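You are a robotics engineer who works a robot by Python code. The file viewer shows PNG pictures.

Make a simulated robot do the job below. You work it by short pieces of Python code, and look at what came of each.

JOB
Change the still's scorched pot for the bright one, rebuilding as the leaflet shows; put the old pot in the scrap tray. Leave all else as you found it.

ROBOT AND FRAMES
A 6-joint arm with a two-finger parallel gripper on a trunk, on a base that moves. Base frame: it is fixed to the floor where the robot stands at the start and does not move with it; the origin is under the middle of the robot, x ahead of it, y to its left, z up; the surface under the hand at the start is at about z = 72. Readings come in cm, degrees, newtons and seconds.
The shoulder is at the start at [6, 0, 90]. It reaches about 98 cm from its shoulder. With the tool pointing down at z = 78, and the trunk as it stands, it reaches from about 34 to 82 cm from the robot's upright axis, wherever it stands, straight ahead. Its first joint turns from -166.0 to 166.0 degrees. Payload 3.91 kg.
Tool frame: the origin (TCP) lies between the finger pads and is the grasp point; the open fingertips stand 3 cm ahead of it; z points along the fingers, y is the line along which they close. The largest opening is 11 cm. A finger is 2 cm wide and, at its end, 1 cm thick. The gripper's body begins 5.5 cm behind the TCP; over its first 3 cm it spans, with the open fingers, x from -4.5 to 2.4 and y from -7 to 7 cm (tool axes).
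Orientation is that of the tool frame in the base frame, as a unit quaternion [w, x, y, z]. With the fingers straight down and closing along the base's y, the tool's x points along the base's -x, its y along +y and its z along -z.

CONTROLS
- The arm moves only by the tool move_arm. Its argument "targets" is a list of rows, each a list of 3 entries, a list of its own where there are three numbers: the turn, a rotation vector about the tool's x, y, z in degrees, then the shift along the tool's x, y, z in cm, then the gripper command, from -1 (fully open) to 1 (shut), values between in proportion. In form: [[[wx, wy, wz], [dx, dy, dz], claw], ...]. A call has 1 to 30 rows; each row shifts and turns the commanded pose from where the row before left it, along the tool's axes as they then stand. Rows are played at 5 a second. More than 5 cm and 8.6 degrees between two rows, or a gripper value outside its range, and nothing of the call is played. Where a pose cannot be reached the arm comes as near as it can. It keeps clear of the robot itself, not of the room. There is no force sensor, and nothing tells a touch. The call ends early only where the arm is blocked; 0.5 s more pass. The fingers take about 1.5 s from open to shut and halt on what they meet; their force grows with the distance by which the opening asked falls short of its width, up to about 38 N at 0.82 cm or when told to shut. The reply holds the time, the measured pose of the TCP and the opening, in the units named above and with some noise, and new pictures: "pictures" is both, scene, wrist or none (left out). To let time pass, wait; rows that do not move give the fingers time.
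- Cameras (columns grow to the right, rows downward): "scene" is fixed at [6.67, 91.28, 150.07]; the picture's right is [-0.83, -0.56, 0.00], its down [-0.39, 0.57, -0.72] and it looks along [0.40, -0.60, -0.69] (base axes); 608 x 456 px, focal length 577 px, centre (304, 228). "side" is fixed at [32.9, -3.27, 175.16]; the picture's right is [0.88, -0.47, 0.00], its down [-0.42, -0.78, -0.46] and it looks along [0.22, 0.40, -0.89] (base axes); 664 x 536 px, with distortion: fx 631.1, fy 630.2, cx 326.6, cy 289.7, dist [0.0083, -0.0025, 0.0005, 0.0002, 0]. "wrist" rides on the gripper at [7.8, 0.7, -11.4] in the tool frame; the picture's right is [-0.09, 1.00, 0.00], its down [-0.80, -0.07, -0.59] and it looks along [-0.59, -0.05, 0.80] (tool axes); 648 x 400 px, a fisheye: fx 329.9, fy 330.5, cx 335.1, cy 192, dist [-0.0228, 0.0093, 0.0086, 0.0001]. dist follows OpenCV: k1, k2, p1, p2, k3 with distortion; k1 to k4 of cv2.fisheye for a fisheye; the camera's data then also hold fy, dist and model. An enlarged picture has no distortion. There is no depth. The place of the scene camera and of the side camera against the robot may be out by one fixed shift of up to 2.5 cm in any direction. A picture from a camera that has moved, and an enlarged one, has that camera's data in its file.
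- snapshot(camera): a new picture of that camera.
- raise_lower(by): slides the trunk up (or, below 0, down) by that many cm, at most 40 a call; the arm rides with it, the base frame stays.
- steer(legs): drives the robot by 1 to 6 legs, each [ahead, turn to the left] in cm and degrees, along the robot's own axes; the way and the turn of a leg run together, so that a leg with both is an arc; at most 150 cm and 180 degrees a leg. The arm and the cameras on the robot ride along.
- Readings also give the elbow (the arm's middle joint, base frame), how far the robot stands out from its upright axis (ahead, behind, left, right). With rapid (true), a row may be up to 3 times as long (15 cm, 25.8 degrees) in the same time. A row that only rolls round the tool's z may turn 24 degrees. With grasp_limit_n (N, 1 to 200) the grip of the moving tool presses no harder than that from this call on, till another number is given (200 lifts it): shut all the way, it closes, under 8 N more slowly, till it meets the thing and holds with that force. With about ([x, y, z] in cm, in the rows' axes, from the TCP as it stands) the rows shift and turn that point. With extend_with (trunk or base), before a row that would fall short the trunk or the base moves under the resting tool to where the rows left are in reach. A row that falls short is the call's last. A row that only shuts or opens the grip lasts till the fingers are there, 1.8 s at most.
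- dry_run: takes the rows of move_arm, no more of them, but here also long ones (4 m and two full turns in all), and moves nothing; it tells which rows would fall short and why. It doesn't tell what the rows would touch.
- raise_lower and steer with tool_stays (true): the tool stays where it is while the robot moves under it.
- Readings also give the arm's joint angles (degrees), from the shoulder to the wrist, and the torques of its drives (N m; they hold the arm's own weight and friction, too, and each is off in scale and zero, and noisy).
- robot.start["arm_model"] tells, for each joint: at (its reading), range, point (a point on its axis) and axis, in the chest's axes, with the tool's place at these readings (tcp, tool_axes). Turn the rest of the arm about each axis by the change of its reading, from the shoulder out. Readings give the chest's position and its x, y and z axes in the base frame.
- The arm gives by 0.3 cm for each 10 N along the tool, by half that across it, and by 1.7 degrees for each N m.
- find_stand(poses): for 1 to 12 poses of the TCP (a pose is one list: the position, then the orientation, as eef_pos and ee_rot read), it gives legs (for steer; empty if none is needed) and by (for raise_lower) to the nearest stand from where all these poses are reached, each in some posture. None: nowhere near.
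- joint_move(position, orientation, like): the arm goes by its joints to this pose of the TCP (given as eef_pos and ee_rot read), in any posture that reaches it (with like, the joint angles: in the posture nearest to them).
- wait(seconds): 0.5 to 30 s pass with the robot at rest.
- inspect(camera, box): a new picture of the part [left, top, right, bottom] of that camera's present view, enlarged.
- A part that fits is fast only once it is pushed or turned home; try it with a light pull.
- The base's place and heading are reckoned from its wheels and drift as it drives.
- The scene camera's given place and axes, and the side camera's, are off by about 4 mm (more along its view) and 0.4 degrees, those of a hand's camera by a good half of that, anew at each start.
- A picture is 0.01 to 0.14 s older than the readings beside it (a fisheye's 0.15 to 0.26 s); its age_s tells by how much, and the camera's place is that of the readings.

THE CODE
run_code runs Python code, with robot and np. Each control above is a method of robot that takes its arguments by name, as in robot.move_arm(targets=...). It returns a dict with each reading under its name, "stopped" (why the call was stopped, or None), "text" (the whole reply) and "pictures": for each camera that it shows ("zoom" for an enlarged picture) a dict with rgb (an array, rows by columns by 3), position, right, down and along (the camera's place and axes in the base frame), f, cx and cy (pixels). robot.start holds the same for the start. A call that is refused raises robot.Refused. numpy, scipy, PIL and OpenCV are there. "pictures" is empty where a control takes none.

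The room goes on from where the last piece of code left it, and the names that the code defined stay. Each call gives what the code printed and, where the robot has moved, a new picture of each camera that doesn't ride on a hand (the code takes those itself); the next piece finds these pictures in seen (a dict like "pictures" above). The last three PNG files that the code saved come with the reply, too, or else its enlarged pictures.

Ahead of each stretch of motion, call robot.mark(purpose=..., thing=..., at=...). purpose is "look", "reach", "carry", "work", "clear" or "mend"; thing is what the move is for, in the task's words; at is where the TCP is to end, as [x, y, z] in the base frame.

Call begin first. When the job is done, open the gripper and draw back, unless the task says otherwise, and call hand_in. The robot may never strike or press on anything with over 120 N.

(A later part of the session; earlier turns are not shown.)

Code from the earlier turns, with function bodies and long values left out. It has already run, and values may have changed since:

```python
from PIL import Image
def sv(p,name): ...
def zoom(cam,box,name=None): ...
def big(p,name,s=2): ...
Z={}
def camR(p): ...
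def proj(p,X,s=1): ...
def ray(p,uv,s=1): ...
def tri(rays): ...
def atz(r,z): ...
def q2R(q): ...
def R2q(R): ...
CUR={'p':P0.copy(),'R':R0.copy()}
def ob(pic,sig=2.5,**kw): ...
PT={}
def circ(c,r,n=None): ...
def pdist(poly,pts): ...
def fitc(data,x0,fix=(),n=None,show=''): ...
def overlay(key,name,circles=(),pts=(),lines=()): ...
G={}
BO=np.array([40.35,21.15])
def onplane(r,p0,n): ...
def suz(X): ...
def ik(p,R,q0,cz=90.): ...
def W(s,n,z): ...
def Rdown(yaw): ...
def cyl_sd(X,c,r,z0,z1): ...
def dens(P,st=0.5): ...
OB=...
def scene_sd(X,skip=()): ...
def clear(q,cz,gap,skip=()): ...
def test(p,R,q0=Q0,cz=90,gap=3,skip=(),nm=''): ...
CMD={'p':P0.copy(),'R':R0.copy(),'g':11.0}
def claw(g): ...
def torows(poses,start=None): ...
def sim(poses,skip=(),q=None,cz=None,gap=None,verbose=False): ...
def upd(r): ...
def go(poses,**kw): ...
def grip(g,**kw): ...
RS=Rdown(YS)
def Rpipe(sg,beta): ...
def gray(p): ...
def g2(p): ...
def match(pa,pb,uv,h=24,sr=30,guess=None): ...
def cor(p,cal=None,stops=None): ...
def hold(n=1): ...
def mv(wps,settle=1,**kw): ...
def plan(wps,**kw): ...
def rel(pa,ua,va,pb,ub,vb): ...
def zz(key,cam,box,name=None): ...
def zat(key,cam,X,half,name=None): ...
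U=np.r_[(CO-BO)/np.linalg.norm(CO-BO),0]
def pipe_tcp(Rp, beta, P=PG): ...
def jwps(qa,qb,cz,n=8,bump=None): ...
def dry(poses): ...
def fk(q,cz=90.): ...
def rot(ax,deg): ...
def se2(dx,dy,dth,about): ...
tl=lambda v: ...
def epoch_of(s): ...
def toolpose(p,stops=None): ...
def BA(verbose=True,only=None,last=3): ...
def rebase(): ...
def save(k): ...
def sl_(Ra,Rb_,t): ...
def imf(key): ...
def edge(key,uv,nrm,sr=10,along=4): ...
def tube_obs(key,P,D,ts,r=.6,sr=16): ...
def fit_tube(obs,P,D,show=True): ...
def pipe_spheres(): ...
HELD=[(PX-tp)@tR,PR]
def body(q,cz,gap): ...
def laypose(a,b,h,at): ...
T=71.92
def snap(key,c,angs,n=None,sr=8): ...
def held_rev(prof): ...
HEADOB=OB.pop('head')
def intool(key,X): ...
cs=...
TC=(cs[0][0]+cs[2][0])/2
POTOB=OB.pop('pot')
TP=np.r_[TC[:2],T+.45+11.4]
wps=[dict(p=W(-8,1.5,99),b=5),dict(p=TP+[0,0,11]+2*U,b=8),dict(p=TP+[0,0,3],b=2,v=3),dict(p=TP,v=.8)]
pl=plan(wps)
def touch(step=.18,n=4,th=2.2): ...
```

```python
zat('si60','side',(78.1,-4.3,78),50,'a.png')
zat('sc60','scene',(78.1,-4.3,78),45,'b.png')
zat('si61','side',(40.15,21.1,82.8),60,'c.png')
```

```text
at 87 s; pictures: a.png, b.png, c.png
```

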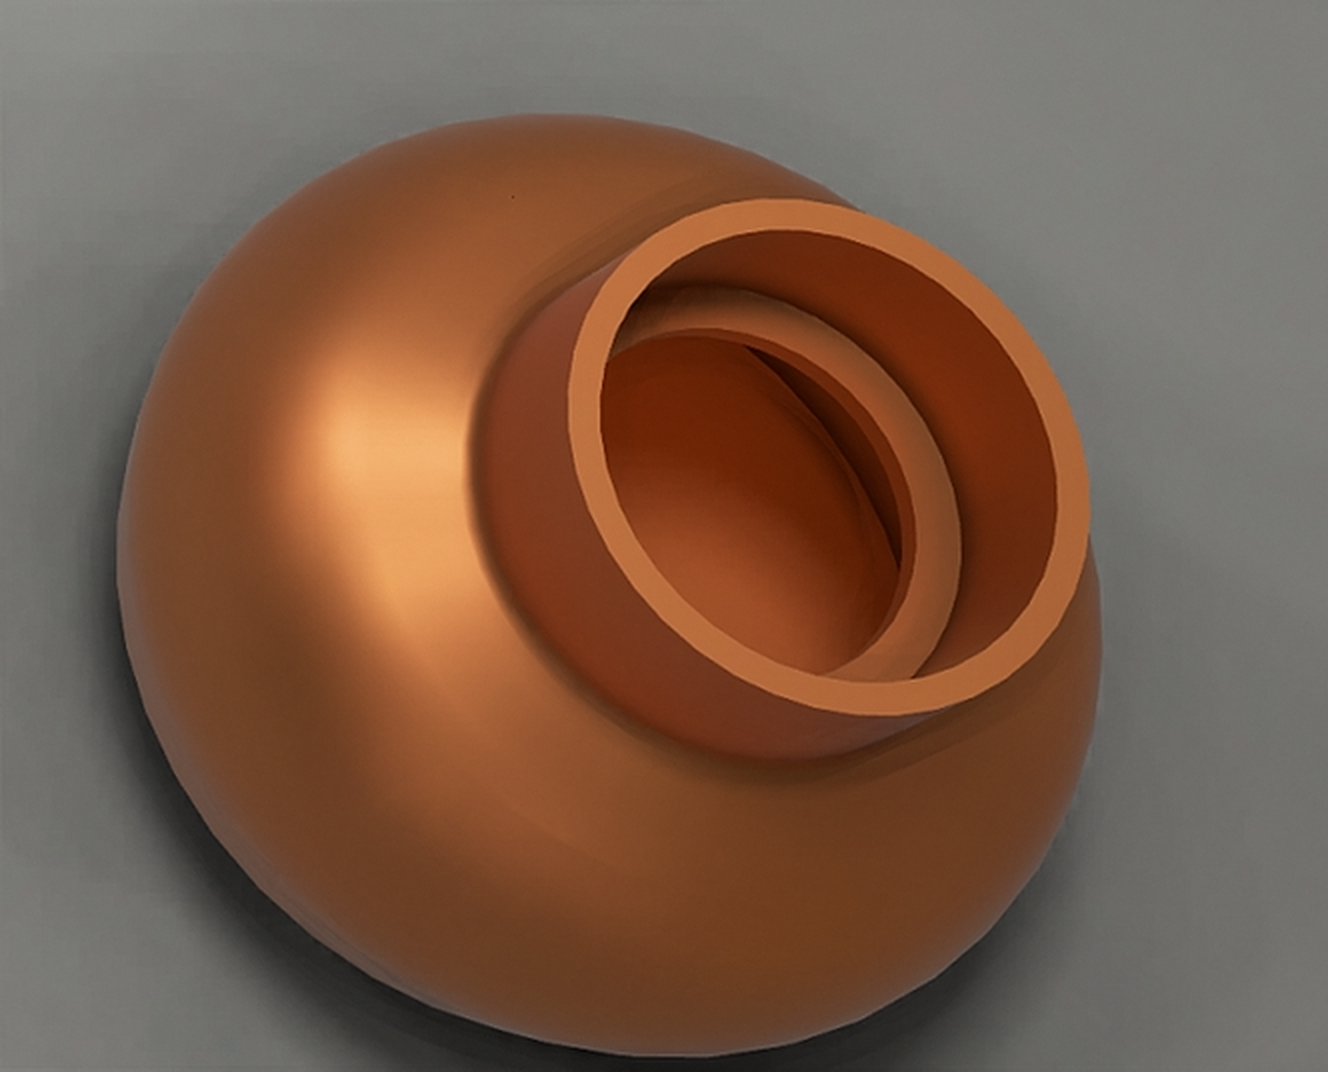

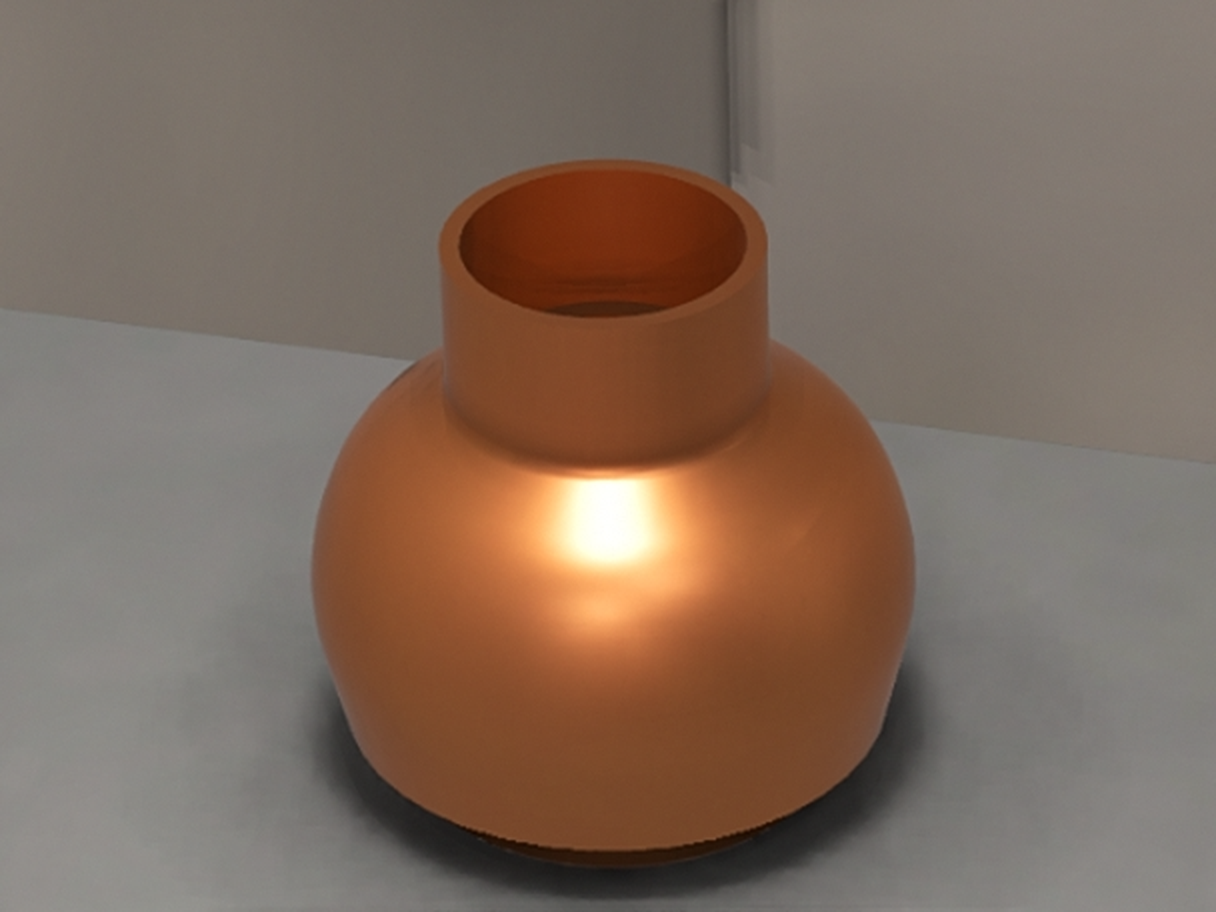

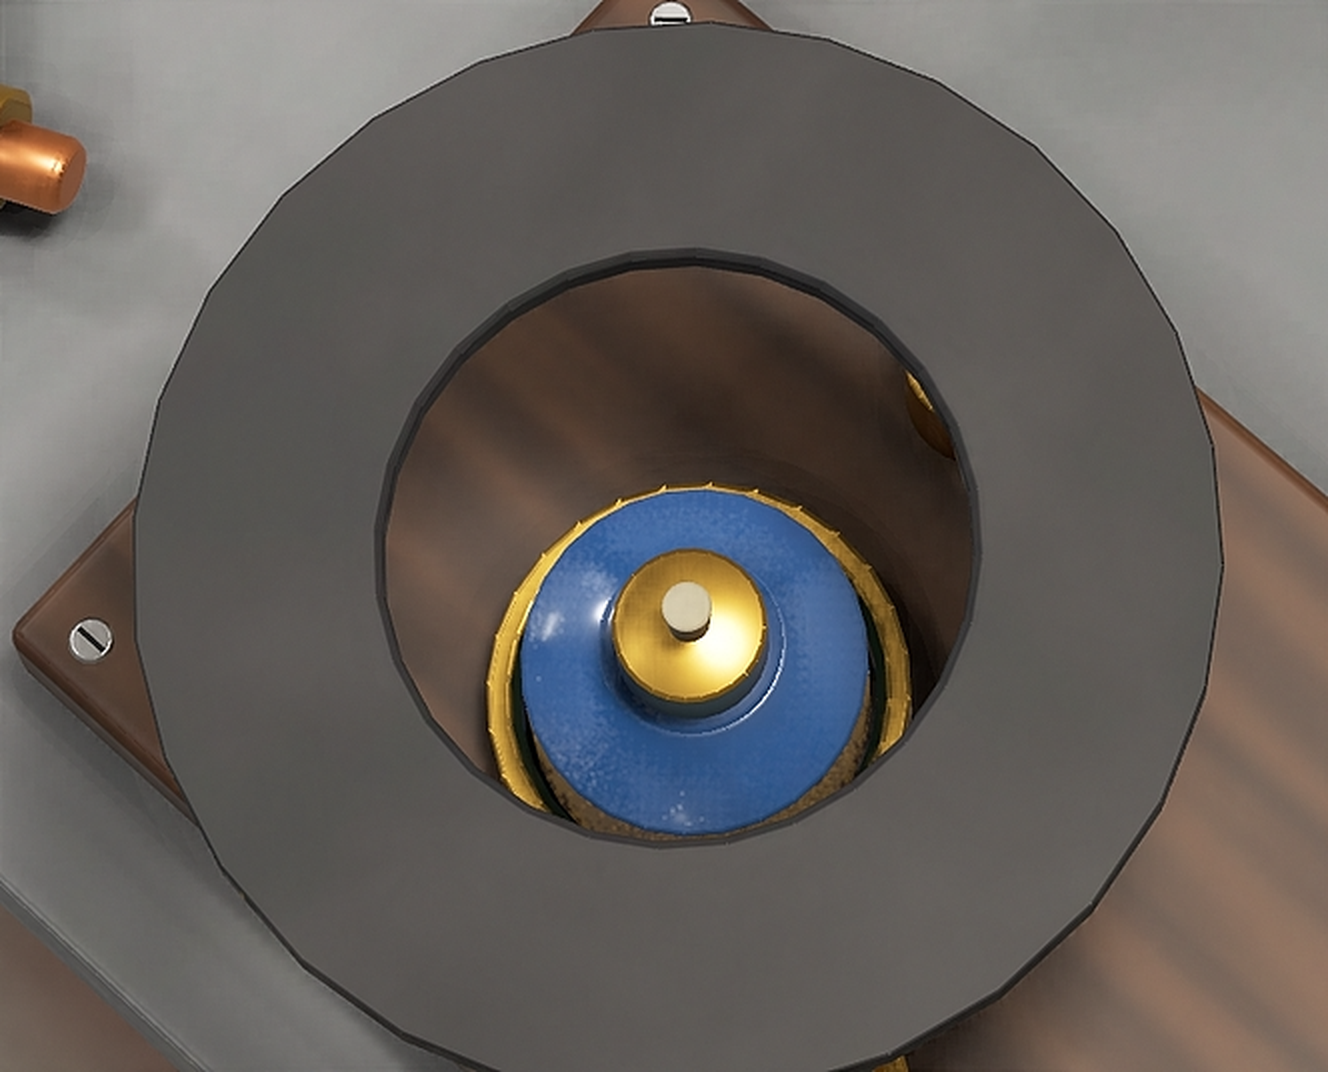

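```python
A=np.arange(0,360,15)
ring_in=[(375,545),(382,470),(410,400),(455,342),(510,294),(565,268),(630,251),(700,247),(770,258),(830,283),(885,322),(930,375),(960,430),(980,495),(982,560),(975,620),(952,686),(912,745),(860,788),(795,823),(725,845),(660,849),(590,838),(520,809),(465,773),(420,720),(390,660),(378,600)]
c=fitc({'si61':ring_in},[40.15,21.1,82.84,4.05],fix='z',show='ring hole')
pts=snap('si61',c,A,sr=4); c=fitc({'si61':pts},c,fix='z',show='ring hole snapped'); G['ring_hole']=c
pts=snap('si61',[40.13,21.1,82.84,7.33],np.arange(-20,200,7),sr=10); fitc({'si61':pts},[40.13,21.1,82.84,7.33],fix='z',show='ring outer')
# new pot
ri_si=[(601,400),(615,332),(650,282),(700,248),(780,230),(860,243),(930,278),(990,335),(1035,410),(1056,500),(1045,570),(1010,625),(950,668),(880,683),(810,675),(730,640),(660,575),(615,490)]
ri_sc=[(459,243),(480,205),(540,176),(605,168),(670,177),(725,205),(747,243),(725,285),(670,311),(605,318),(540,310),(482,283)]
c=fitc({'si60':ri_si,'sc60':ri_sc},[78.1,-4.27,82.45,2.5],show='np inner')
d={k:snap(k,c,A,sr=5) for k in ('si60','sc60')}; c=fitc(d,c,show='np inner snapped'); G['np_in']=c
fitc(d,[78.1,-4.27,82.3,2.5],fix='r',show='r fixed')
foot=[(500,843),(520,851),(560,862),(610,868),(660,865),(710,853),(745,840)]
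flange=[(400,795),(430,812),(465,826),(520,842),(610,851),(700,842),(775,821),(820,797)]
print(fitc({'sc60':foot},[c[0],c[1],71.92,3.9],fix='xyz'))
print(fitc({'sc60':flange},[c[0],c[1],73.1,4.7],fix='xy'))
overlay('sc60','a.png',circles=[c,[c[0],c[1],71.92,3.85],[c[0],c[1],c[2]-9.06,4.7],[c[0],c[1],c[2]-2.5,2.85]])
```

```text
ring hole [40.162 21.034 82.84   4.134] rms px 2.0
ring hole snapped [40.161 21.028 82.84   4.104] rms px 0.3
ring outer [40.174 21.054 82.84   7.336] rms px 1.9
np inner [78.159 -4.269 82.399  2.489] rms px 1.7
np inner snapped [78.174 -4.274 82.391  2.491] rms px 1.6
r fixed [78.175 -4.274 82.389  2.5  ] rms px 1.7
 [78.174 -4.274 71.92   3.548] rms px 2.3
[78.174 -4.274 71.92   3.548]
 [78.174 -4.274 73.193  4.919] rms px 1.4
[78.174 -4.274 73.193  4.919]
at 87 s; pictures: a.png
```

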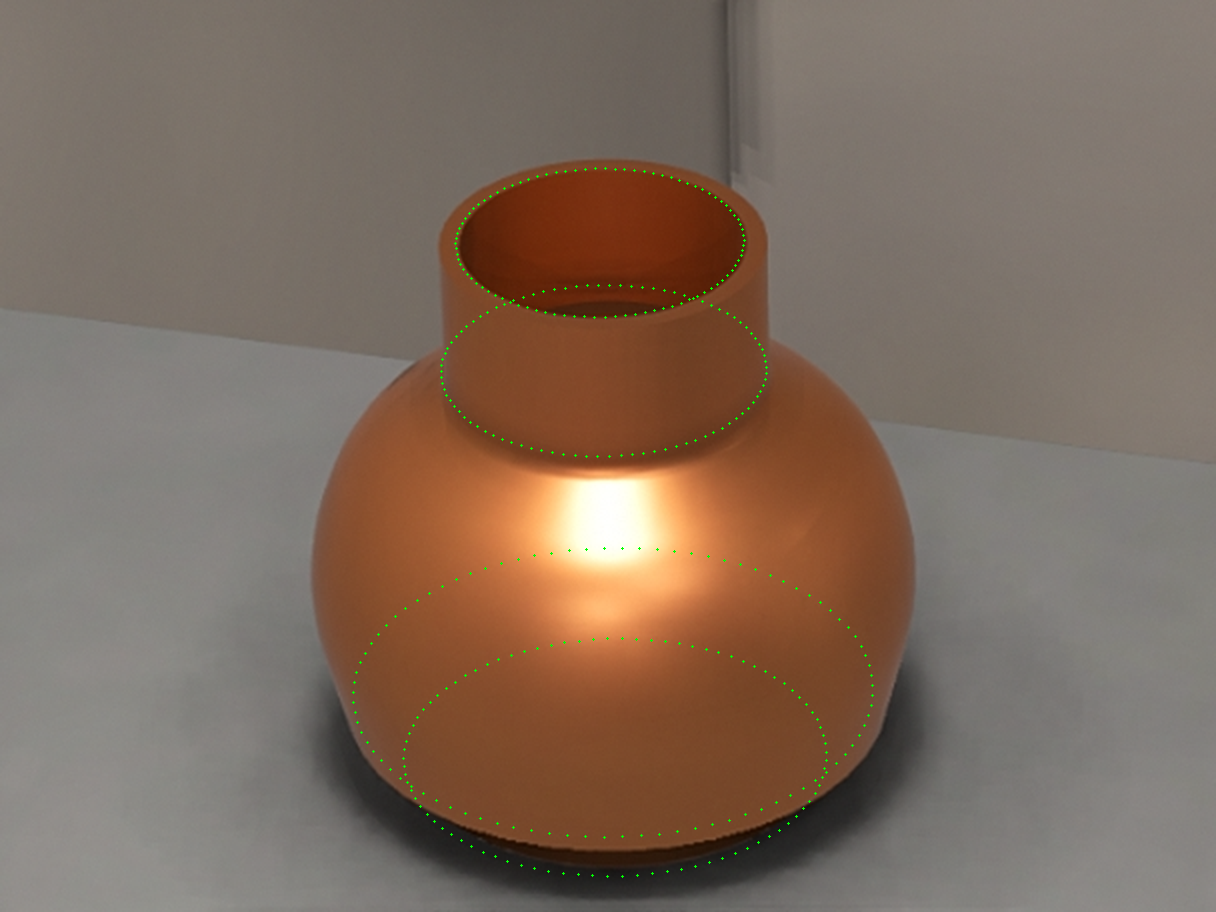

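```python
NP=np.array([78.17,-4.27,82.39])
OB['newpot']=[(NP[:2],5.2,72,78.5),(NP[:2],4.2,72,79.4),(NP[:2],2.85,72,82.4)]
OLD=np.array([35.55,53.1,82.45])
OB['oldpot']=[(OLD[:2],5.2,72,78.6),(OLD[:2],4.2,72,79.5),(OLD[:2],2.85,72,82.5)]
HELD_old=list(HELD); HELD.clear()
def tiltR(yaw,t):
    R0=Rdown(yaw); return rot(R0[:,1],-t)@R0
for t in (15,18,20,22,25):
    R=tiltR(-3,t); C=NP-[0,0,.8]; p=C-1.8*R[:,2]
    print(t,R[:,2],p)
    q=test(p,R,CUR['q'],CUR['cz'],7.6); test(p+[0,0,12],R,q,CUR['cz'],7.6)
for yaw in (10,21):
    R=tiltR(yaw,22); p=np.array([40.16,21.05,91.9-.8])-1.8*R[:,2]; test(p,R,CUR['q'],CUR['cz'],5.7)
```

```text
15 [ 0.258 -0.014 -0.966] [77.705 -4.246 83.329]
 cz 102.04 q [ 3. 80.  0. 19.  0. 66. -0.] err 0.00  [(0.9, 'newpot', 'finger'), (1.7, 'cooler', 'fore'), (8.4, 'table', 'finger')]
 cz 102.04 q [ 3. 75.  0. 11.  0. 78. -0.] err 0.74  [(6.7, 'cooler', 'fore'), (9.9, 'newpot', 'finger'), (17.4, 'wall', 'body')]
18 [ 0.309 -0.016 -0.951] [77.615 -4.241 83.302]
 cz 102.04 q [ 3. 74.  0. 32.  0. 56. -0.] err 0.00  [(0.9, 'newpot', 'finger'), (4.2, 'cooler', 'fore'), (8.3, 'table', 'finger')]
 cz 102.04 q [ 3. 71.  0. 21.  0. 71. -0.] err 0.00  [(9.0, 'cooler', 'fore'), (10.0, 'newpot', 'finger'), (17.2, 'wall', 'body')]
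20 [ 0.342 -0.018 -0.94 ] [77.555 -4.238 83.281]
 cz 102.04 q [ 3. 71.  0. 38.  0. 51. -0.] err 0.00  [(0.9, 'newpot', 'finger'), (5.1, 'cooler', 'fore'), (8.3, 'table', 'finger')]
 cz 102.04 q [ 3. 66.  0. 30.  0. 64. -0.] err 0.00  [(10.0, 'newpot', 'finger'), (11.2, 'cooler', 'fore'), (17.5, 'wall', 'body')]
22 [ 0.374 -0.02  -0.927] [77.497 -4.235 83.259]
 cz 102.04 q [ 3. 70.  0. 42.  0. 46. -0.] err 0.00  [(0.9, 'newpot', 'finger'), (5.8, 'cooler', 'fore'), (8.3, 'table', 'finger')]
 cz 102.04 q [ 3. 63.  0. 36.  0. 59. -0.] err 0.00  [(10.0, 'newpot', 'finger'), (12.5, 'cooler', 'fore'), (17.8, 'wall', 'body')]
25 [ 0.422 -0.022 -0.906] [77.41  -4.23  83.221]
 cz 102.04 q [ 3. 67.  0. 48.  0. 40. -0.] err 0.00  [(0.8, 'newpot', 'finger'), (6.1, 'cooler', 'fore'), (8.3, 'table', 'finger')]
 cz 102.04 q [ 3. 60.  0. 43.  0. 52. -0.] err 0.00  [(9.9, 'newpot', 'finger'), (12.0, 'cooler', 'cam'), (18.2, 'wall', 'body')]
 cz 102.04 q [-28.  18.   0. 125. -23.  18.  38.] err 0.00  [(6.9, 'ring', 'finger'), (8.6, 'cooler', 'body'), (16.5, 'col_down', 'finger')]
 cz 102.04 q [-26.  18.   0. 125.  -7.  15.  11.] err 0.00  [(6.9, 'ring', 'finger'), (8.3, 'cooler', 'body'), (17.0, 'col_down', 'finger')]
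at 87 s; pictures: none, as the robot has not moved
```

```python
TILT=21
RN=tiltR(-3,TILT); PN=NP-[0,0,.8]-1.8*RN[:,2]
p0=CMD['p'].copy()
st=dict(CMD,g=7.6)
wps=[dict(p=p0+[0,0,8],R=RS,g=7.6,v=3,b=4),dict(p=np.array([58,28,98.]),R=sl_(RS,RN,.5),g=7.8,v=4.5,b=10),dict(p=PN+[-2.5,1,11],R=RN,g=8,v=4.5,b=5),dict(p=PN+[0,0,4.0],R=RN,g=8,v=2.5)]
pl=plan(wps,start=st); sim(pl,verbose=True); print(dry(pl))
```

```text
0 [35.6 53.3 84.3] [-53.  53.   0.  72.   0.  55.  32.] [(0.8, 'oldpot', 'finger'), (9.3, 'table', 'finger')]
1 [35.6 53.3 86.3] [-53.  52.   0.  72.   0.  57.  32.] [(1.3, 'oldpot', 'finger'), (11.4, 'table', 'finger')]
2 [35.7 53.2 89.1] [-53.  50.   0.  71.  -0.  59.  32.] [(3.8, 'oldpot', 'finger'), (13.8, 'thermo', 'finger')]
3 [36.6 52.2 91. ] [-52.  48.   0.  71.  -0.  61.  32.] [(5.5, 'oldpot', 'finger'), (14.2, 'thermo', 'finger')]
4 [38.7 49.8 92.3] [-49.  46.   0.  73.  -1.  60.  30.] [(6.8, 'oldpot', 'finger'), (14.0, 'thermo', 'finger')]
5 [41.6 46.5 93.1] [-45.  44.   0.  75.  -2.  59.  29.] [(7.9, 'oldpot', 'finger'), (13.3, 'thermo', 'finger')]
6 [44.5 43.3 94. ] [-42.  43.   0.  76.  -3.  58.  27.] [(10.6, 'oldpot', 'finger'), (12.6, 'thermo', 'finger')]
7 [47.4 40.  94.9] [-38.  42.   0.  76.  -4.  57.  26.] [(12.4, 'col_down', 'finger'), (12.8, 'ring', 'finger')]
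8 [50.3 36.7 95.7] [-35.  41.   0.  76.  -4.  57.  24.] [(12.6, 'col_down', 'finger'), (12.8, 'ring', 'finger')]
9 [53.1 33.4 96.5] [-31.  41.   0.  75.  -4.  57.  22.] [(12.7, 'leaflet', 'finger'), (13.4, 'col_down', 'finger')]
10 [55.8 30.  97.1] [-27.  41.   0.  74.  -5.  56.  20.] [(12.5, 'leaflet', 'finger'), (13.7, 'col_down', 'finger')]
11 [58.4 26.5 97.3] [-24.  42.   0.  73.  -5.  55.  18.] [(13.7, 'leaflet', 'finger'), (14.0, 'col_down', 'finger')]
12 [60.7 22.8 97.3] [-20.  42.   0.  72.  -5.  54.  16.] [(13.7, 'cooler', 'body'), (13.7, 'head_down', 'finger')]
13 [62.9 19.  96.9] [-16.  43.   0.  71.  -4.  53.  13.] [(12.2, 'head_down', 'finger'), (12.4, 'cooler', 'body')]
14 [65.  15.1 96.5] [-13.  45.   0.  69.  -4.  52.  11.] [(10.7, 'cooler', 'cam'), (11.7, 'head_down', 'finger')]
15 [67.2 11.2 96. ] [-9. 46.  0. 67. -3. 51.  9.] [(8.9, 'cooler', 'cam'), (11.5, 'head_down', 'finger')]
16 [69.3  7.3 95.5] [-6. 49.  0. 64. -3. 50.  6.] [(7.9, 'cooler', 'cam'), (11.3, 'head_down', 'finger')]
17 [71.4  3.4 95.1] [-3. 51.  0. 59. -2. 50.  4.] [(7.8, 'cooler', 'cam'), (10.6, 'newpot', 'finger')]
18 [73.4 -0.3 94.6] [ 0. 55.  0. 54. -1. 51.  2.] [(8.8, 'cooler', 'cam'), (9.4, 'newpot', 'finger')]
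19 [74.8 -2.4 93.6] [ 2. 58.  0. 50. -0. 52.  1.] [(8.3, 'newpot', 'finger'), (9.5, 'cooler', 'cam')]
20 [75.8 -3.4 92. ] [ 3. 61.  0. 47. -0. 52.  1.] [(6.7, 'newpot', 'finger'), (10.0, 'cooler', 'cam')]
21 [76.6 -3.9 89.8] [ 3. 64.  0. 43. -0. 52.  0.] [(4.6, 'newpot', 'finger'), (10.3, 'cooler', 'fore')]
22 [77.3 -4.1 88. ] [ 3. 67.  0. 41. -0. 52.  0.] [(3.0, 'newpot', 'finger'), (8.7, 'cooler', 'fore')]
23 [77.5 -4.2 87.3] [ 3. 68.  0. 39.  0. 52. -0.] [(2.4, 'newpot', 'finger'), (8.0, 'cooler', 'fore')]
24 rows; q min [-53.  41.   0.  39.  -5.  50.  -0.] max [ 3. 68.  0. 76.  0. 61. 32.] max dq [4. 3. 0. 5. 1. 3. 2.] end [ 3. 68.  0. 39.  0. 52. -0.]
   [(0.8, 'oldpot', 'finger', 0), (2.4, 'newpot', 'finger', 23), (7.8, 'cooler', 'cam', 17), (9.3, 'table', 'finger', 0), (10.2, 'pipe_down', 'finger', 0)]
every row is in reach
at 87 s; pictures: scene, side
```

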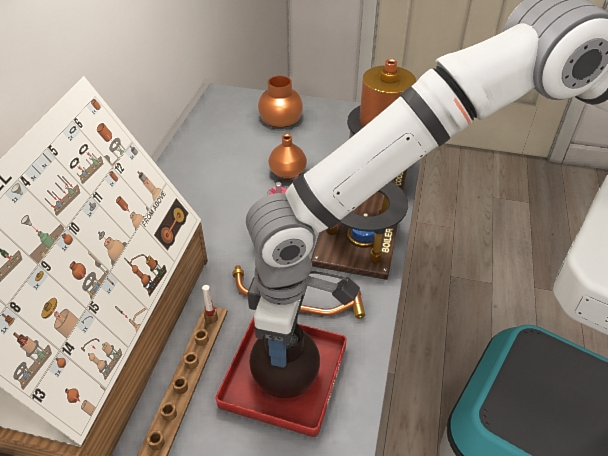

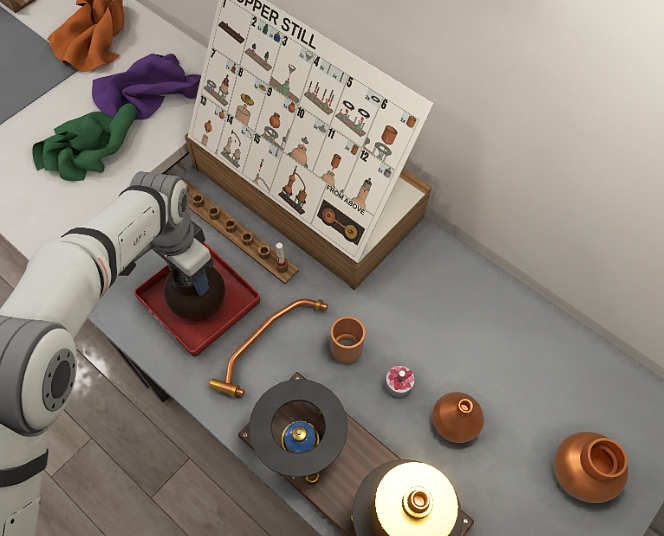

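```python
save('oldpot_down')
zz('w60','wrist',[200,10,480,240])
robot.mark(purpose='clear',thing='scorched pot',at=(p0+[0,0,7]).tolist())
go([(CMD['p'],CMD['R'],7.6)])
zz('w61','wrist',[200,10,480,240])
go(pl[:3])
robot.mark(purpose='reach',thing='bright pot',at=PN.tolist())
go(pl[3:]+[pl[-1]]*2)
zz('w62','wrist',[180,0,500,260],'a.png')
zat('sc62','scene',(78.1,-4.3,83),45,'b.png')
zat('si62','side',(35.6,53.2,82.4),35,'c.png')
```

```text
t 88.1 stopped None pos [35.51 53.38 83.43] err [-0.095  0.062  0.06 ] rot err [-0.13  0.09  0.15] gap 7.65 
  q [-53.   53.7   0.   72.1   0.1  54.3  32. ] cz 102.03 tq [ -1.28 -37.35  -0.44  -5.55  -0.17   0.23   0.39]
t 89.2 stopped None pos [35.75 53.19 88.87] err [ 0.005  0.03  -0.182] rot err [-0.14  0.16  0.22] gap 7.65 
  q [-52.8  49.4   0.   71.3   0.1  59.3  31.7] cz 102.03 tq [ -0.87 -37.34  -0.21  -6.    -0.09   0.12   0.4 ]
t 94.1 stopped None pos [77.73 -4.24 87.33] err [ 0.204 -0.004  0.06 ] rot err [-0.17  0.14  0.17] gap 7.96 
  q [ 2.9 67.9  0.  38.7 -0.2 52.6  0. ] cz 102.03 tq [ -1.04 -42.21  -0.12  -6.79  -0.14  -0.04   0.4 ]
at 94 s; pictures: scene, side, a.png, b.png, c.png
```

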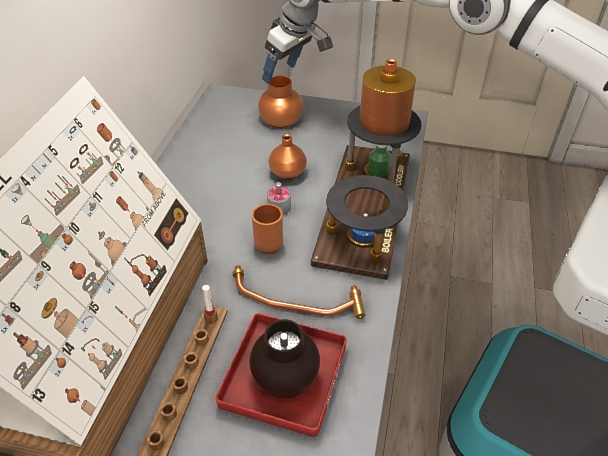

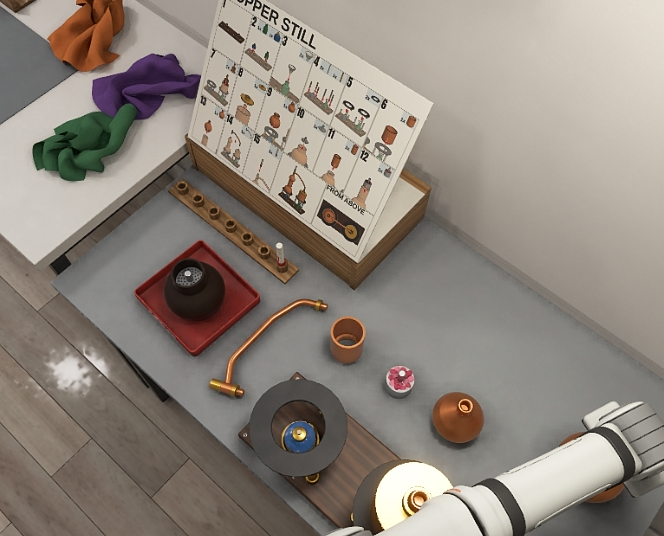

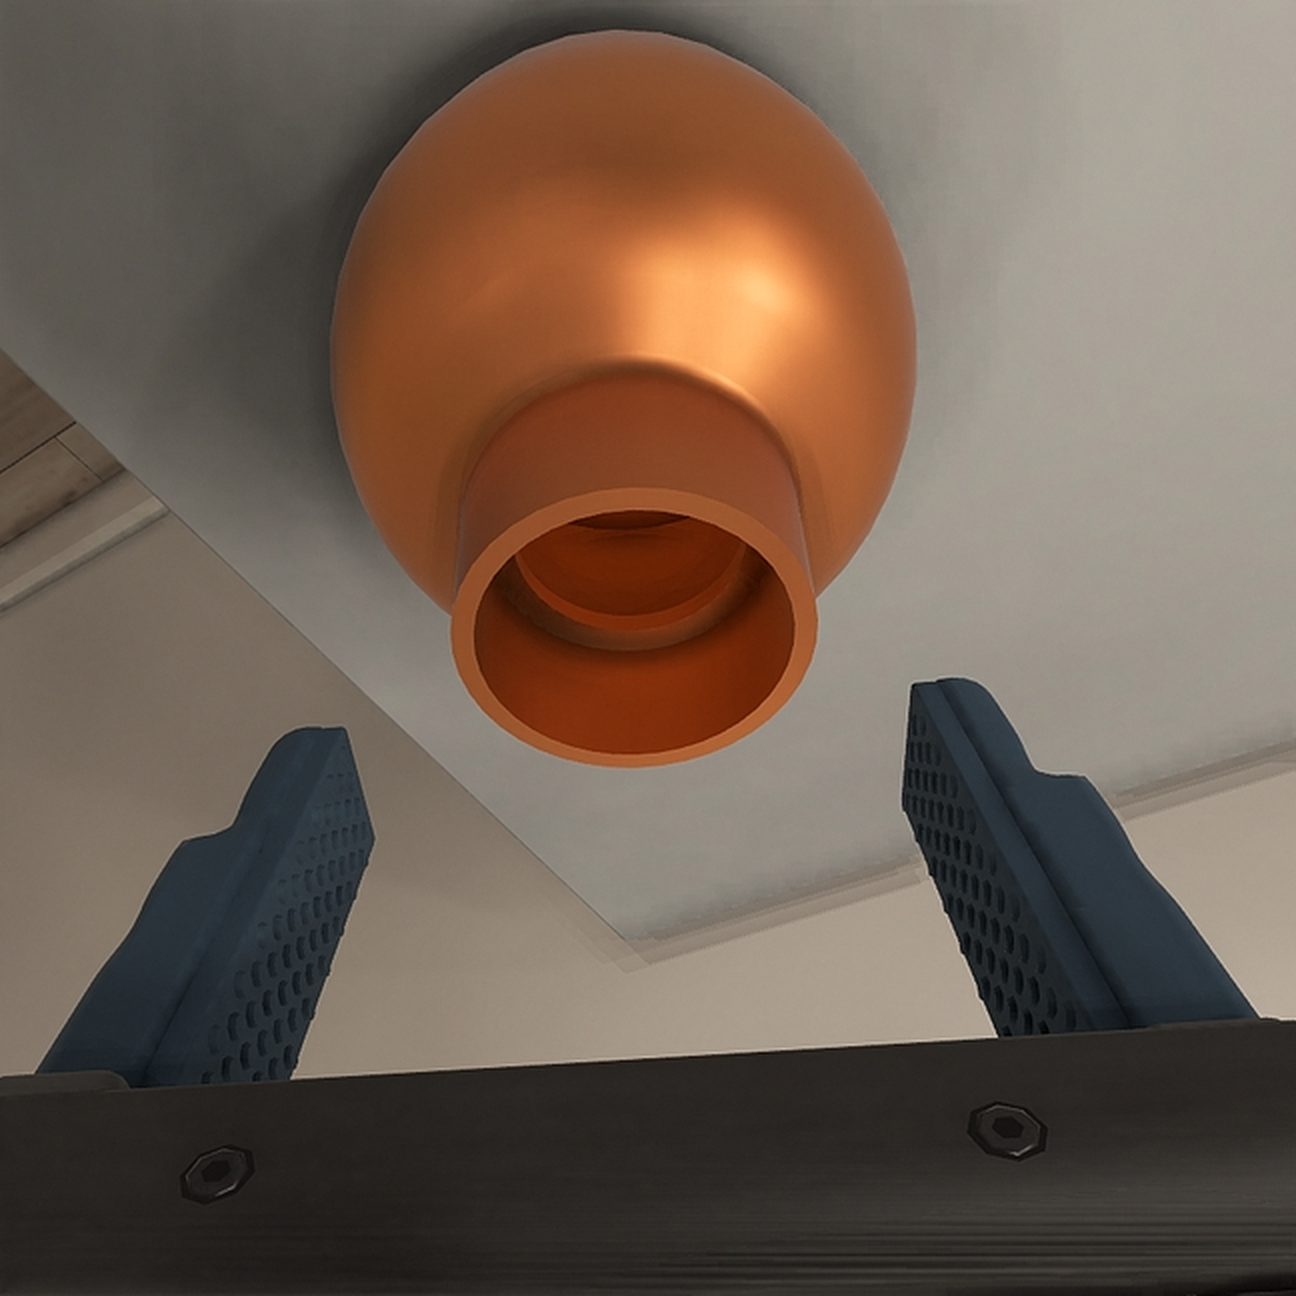

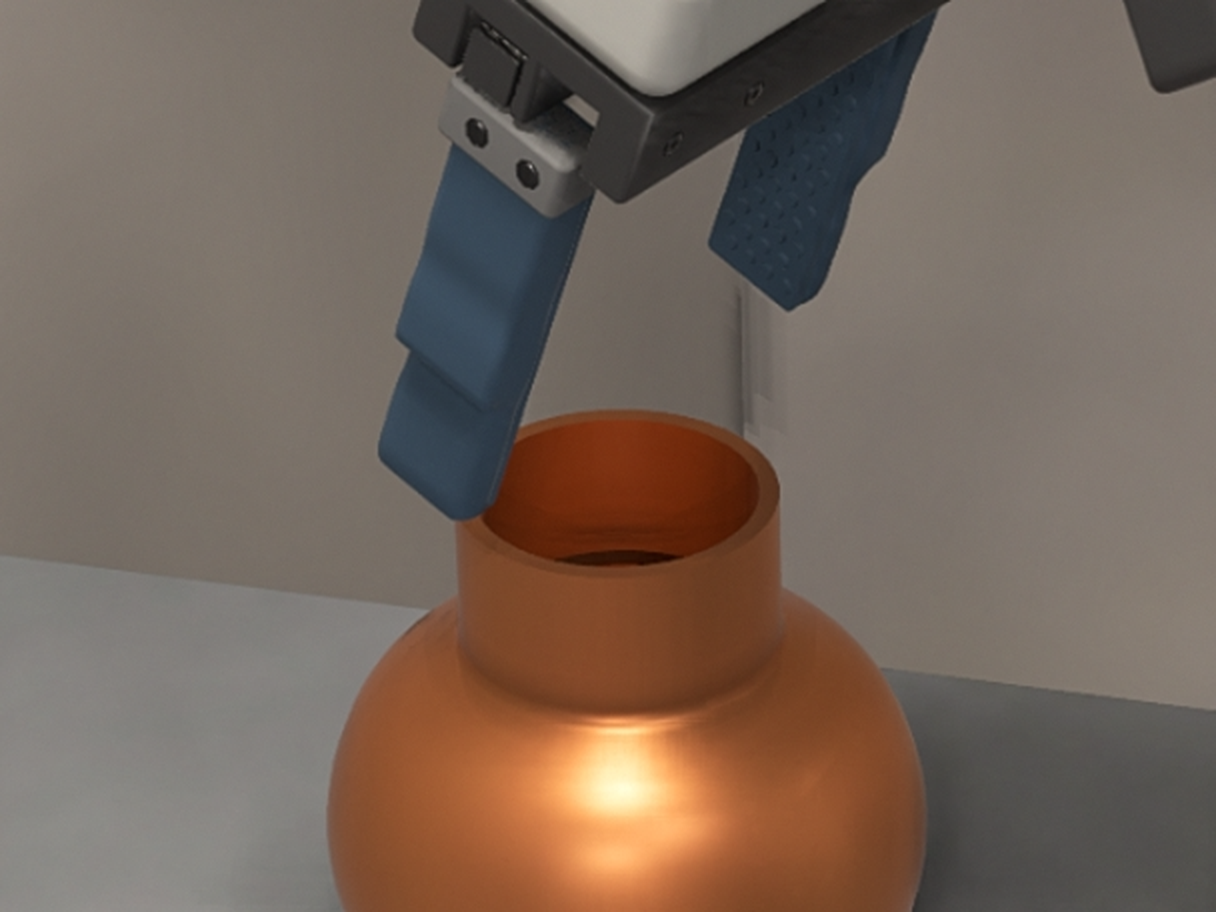

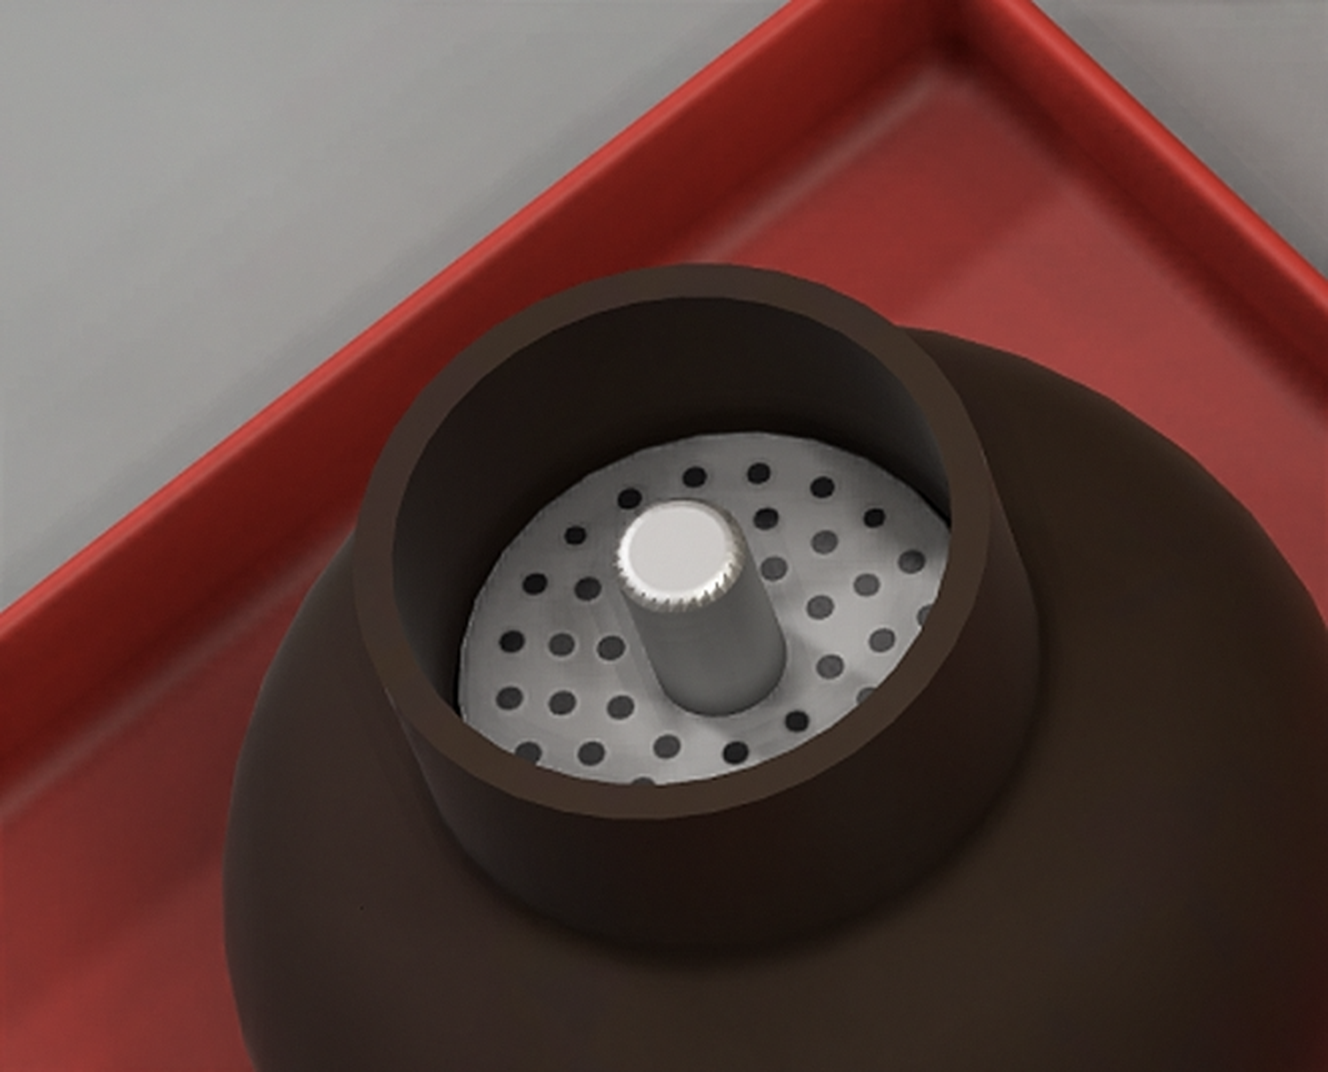

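```python
wi=[(474,635),(487,590),(520,550),(570,521),(635,510),(700,521),(750,550),(782,590),(794,635),(783,680),(750,718),(700,744),(635,754),(570,744),(520,718),(487,680)]
c=fitc({'w62':wi},[78.1,-4.27,82.4,2.5],fix='r',show='wrist inner')
c=fitc({'w62':snap('w62',c,A,sr=5)},c,fix='r',show='wrist inner snapped'); print(intool('w62',c))
c2=fitc({'w62':snap('w62',[*c[:3],2.85],A,sr=5)},[*c[:3],2.85],fix='r',show='wrist outer snapped')
print('neck bottom',fitc({'w62':[(470,470),(500,425),(560,382),(635,366),(700,378),(760,415),(793,465)]},[c[0],c[1],79.8,2.85],fix='xyr'))
# old pot
oi=[(393,550),(410,480),(460,400),(540,335),(620,305),(700,296),(790,312),(870,355),(930,430),(951,520),(935,600),(885,680),(810,742),(730,774),(650,785),(560,772),(480,728),(420,655)]
zat('sc63','scene',(35.6,53.2,82.0),30,'b.png')
c=fitc({'si62':oi},[35.55,53.1,82.5,2.5],fix='r',show='old inner (side)')
d={'si62':snap('si62',c,A,sr=5),'sc63':snap('sc63',c,A,sr=12)}
c=fitc(d,c,show='old inner both'); G['old_in']=c
overlay('sc63','b.png',circles=[c,[c[0],c[1],c[2]-.3,.6],[c[0],c[1],c[2]-2.2,2.35]])
overlay('si62','c.png',circles=[c,[c[0],c[1],c[2]-.3,.6],[c[0],c[1],c[2]-2.2,2.35],[c[0],c[1],c[2]-2.2,.6]])
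```

```text
wrist inner [78.413 -4.137 82.228  2.5  ] rms px 1.9
wrist inner snapped [78.355 -4.135 82.279  2.5  ] rms px 0.2
[1.02  0.144 4.955]
wrist outer snapped [78.356 -4.135 82.278  2.85 ] rms px 0.3
 [78.355 -4.135 79.374  2.85 ] rms px 2.1
neck bottom [78.355 -4.135 79.374  2.85 ]
old inner (side) [35.567 53.483 82.107  2.5  ] rms px 1.9
old inner both [35.554 53.478 82.116  2.496] rms px 5.2
at 94 s; pictures: b.png, c.png
```

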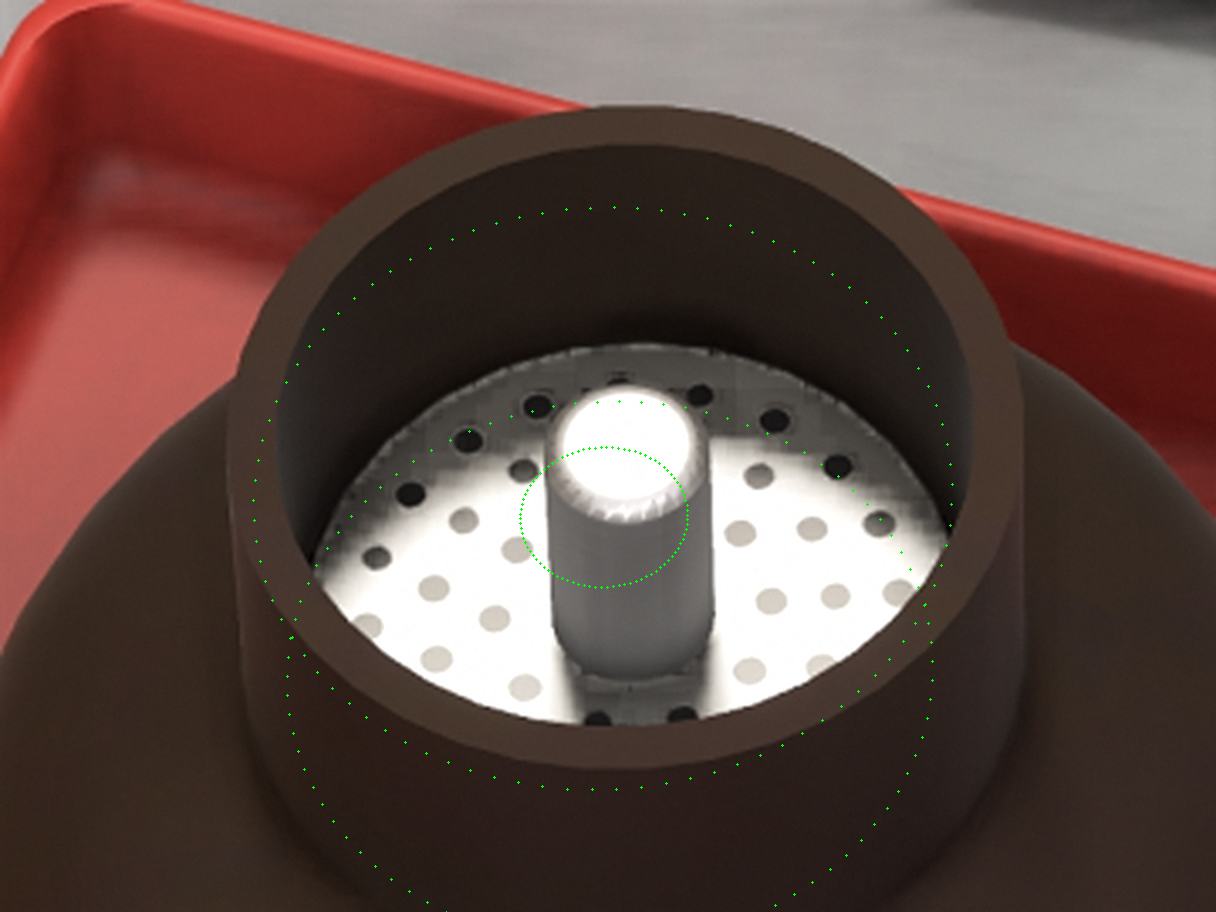

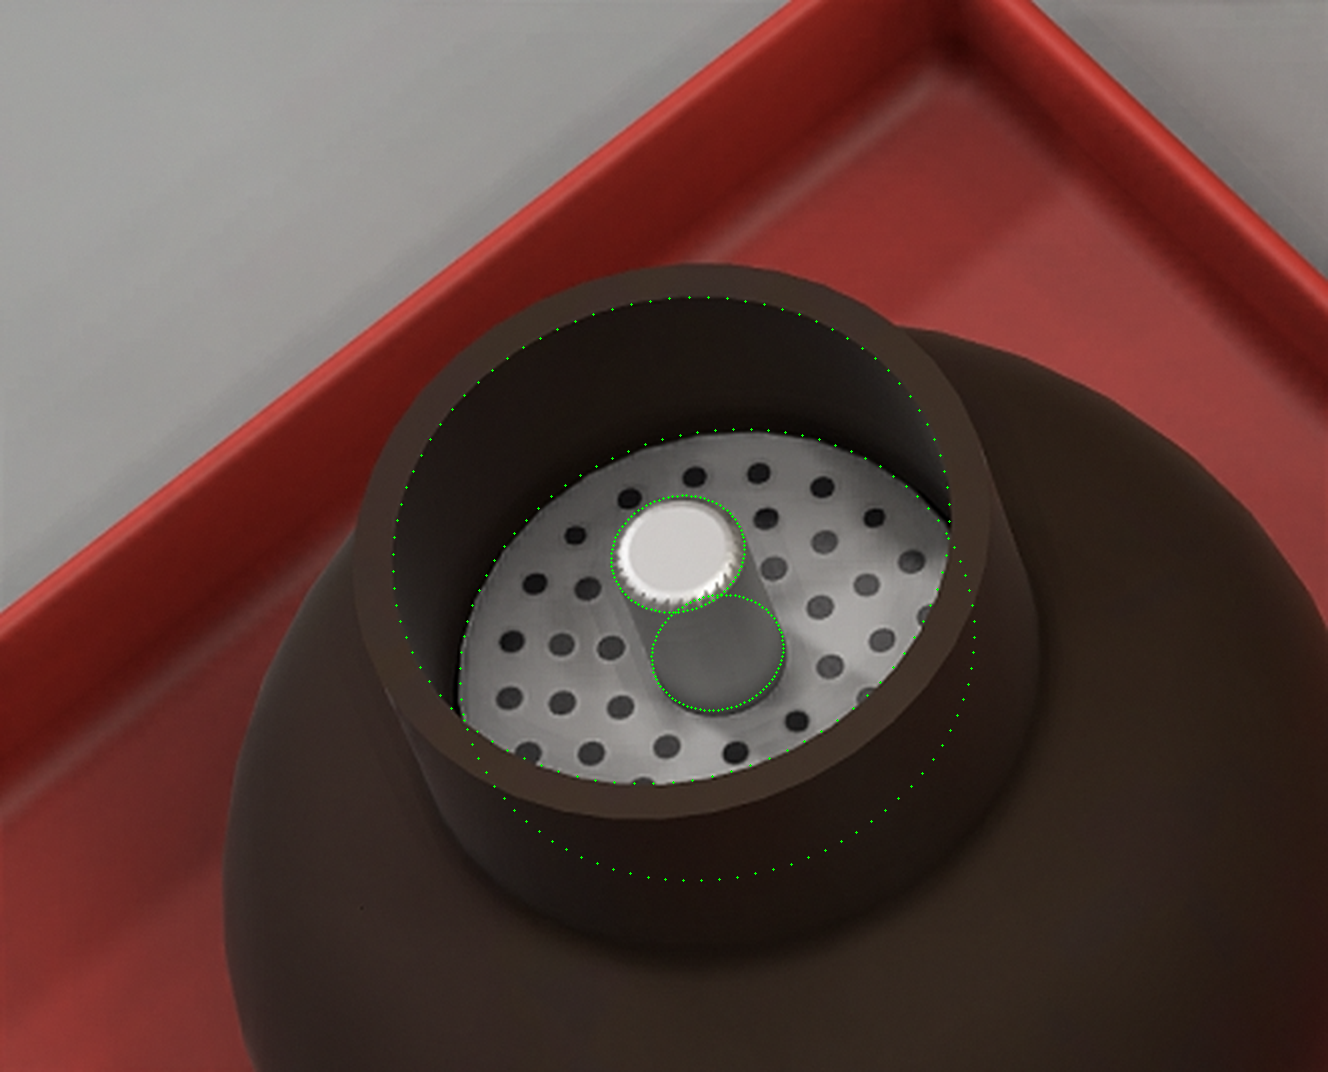

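```python
osc=[(277,435),(290,360),(335,280),(420,205),(520,160),(630,144),(740,158),(840,205),(920,280),(962,355),(974,435),(955,525),(900,605),(820,675),(720,716),(620,725),(510,710),(410,662),(330,590),(290,515)]
c=fitc({'si62':oi,'sc63':osc},[35.55,53.3,82.4,2.5],show='old inner both')
c=fitc({k:snap(k,c,A,sr=6) for k in ('si62','sc63')},c,show='snapped'); G['old_in']=c
OLD=c[:3].copy()
OB['oldpot']=[(OLD[:2],5.2,72,78.6),(OLD[:2],4.2,72,79.5),(OLD[:2],2.85,72,82.5)]
NPw=np.array([78.35,-4.14,82.28])
PN=NPw-[0,0,.85]-1.8*RN[:,2]
robot.mark(purpose='reach',thing='bright pot',at=PN.tolist())
pl=plan([dict(p=PN,g=7.6,v=2)]); sim(pl)
go(pl+[pl[-1]])
zz('w63','wrist',[200,10,480,240],'a.png')
zat('sc64','scene',(78.1,-4.3,81),45,'b.png')
```

```text
old inner both [35.545 53.201 82.578  2.487] rms px 1.9
snapped [35.541 53.207 82.58   2.493] rms px 1.4
4 rows; q min [ 3. 68.  0. 39. -0. 49. -0.] max [ 3. 71.  0. 39.  0. 53.  0.] max dq [0. 1. 0. 1. 0. 1. 0.] end [ 3. 71.  0. 39. -0. 49.  0.]
   [(0.7, 'newpot', 'finger', 3), (5.1, 'cooler', 'fore', 3), (8.2, 'table', 'finger', 3), (12.7, 'head_down', 'body', 3), (17.4, 'wall', 'body', 3)]
t 95.1 stopped None pos [77.81 -4.19 83.16] err [ 0.104 -0.084  0.05 ] rot err [-0.17  0.14  0.17] gap 7.65 
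  q [ 2.9 70.9  0.  39.  -0.2 49.4  0.1] cz 102.03 tq [ -1.12 -43.71  -0.2   -6.64  -0.13  -0.11   0.38]
at 95 s; pictures: scene, side, a.png, b.png
```

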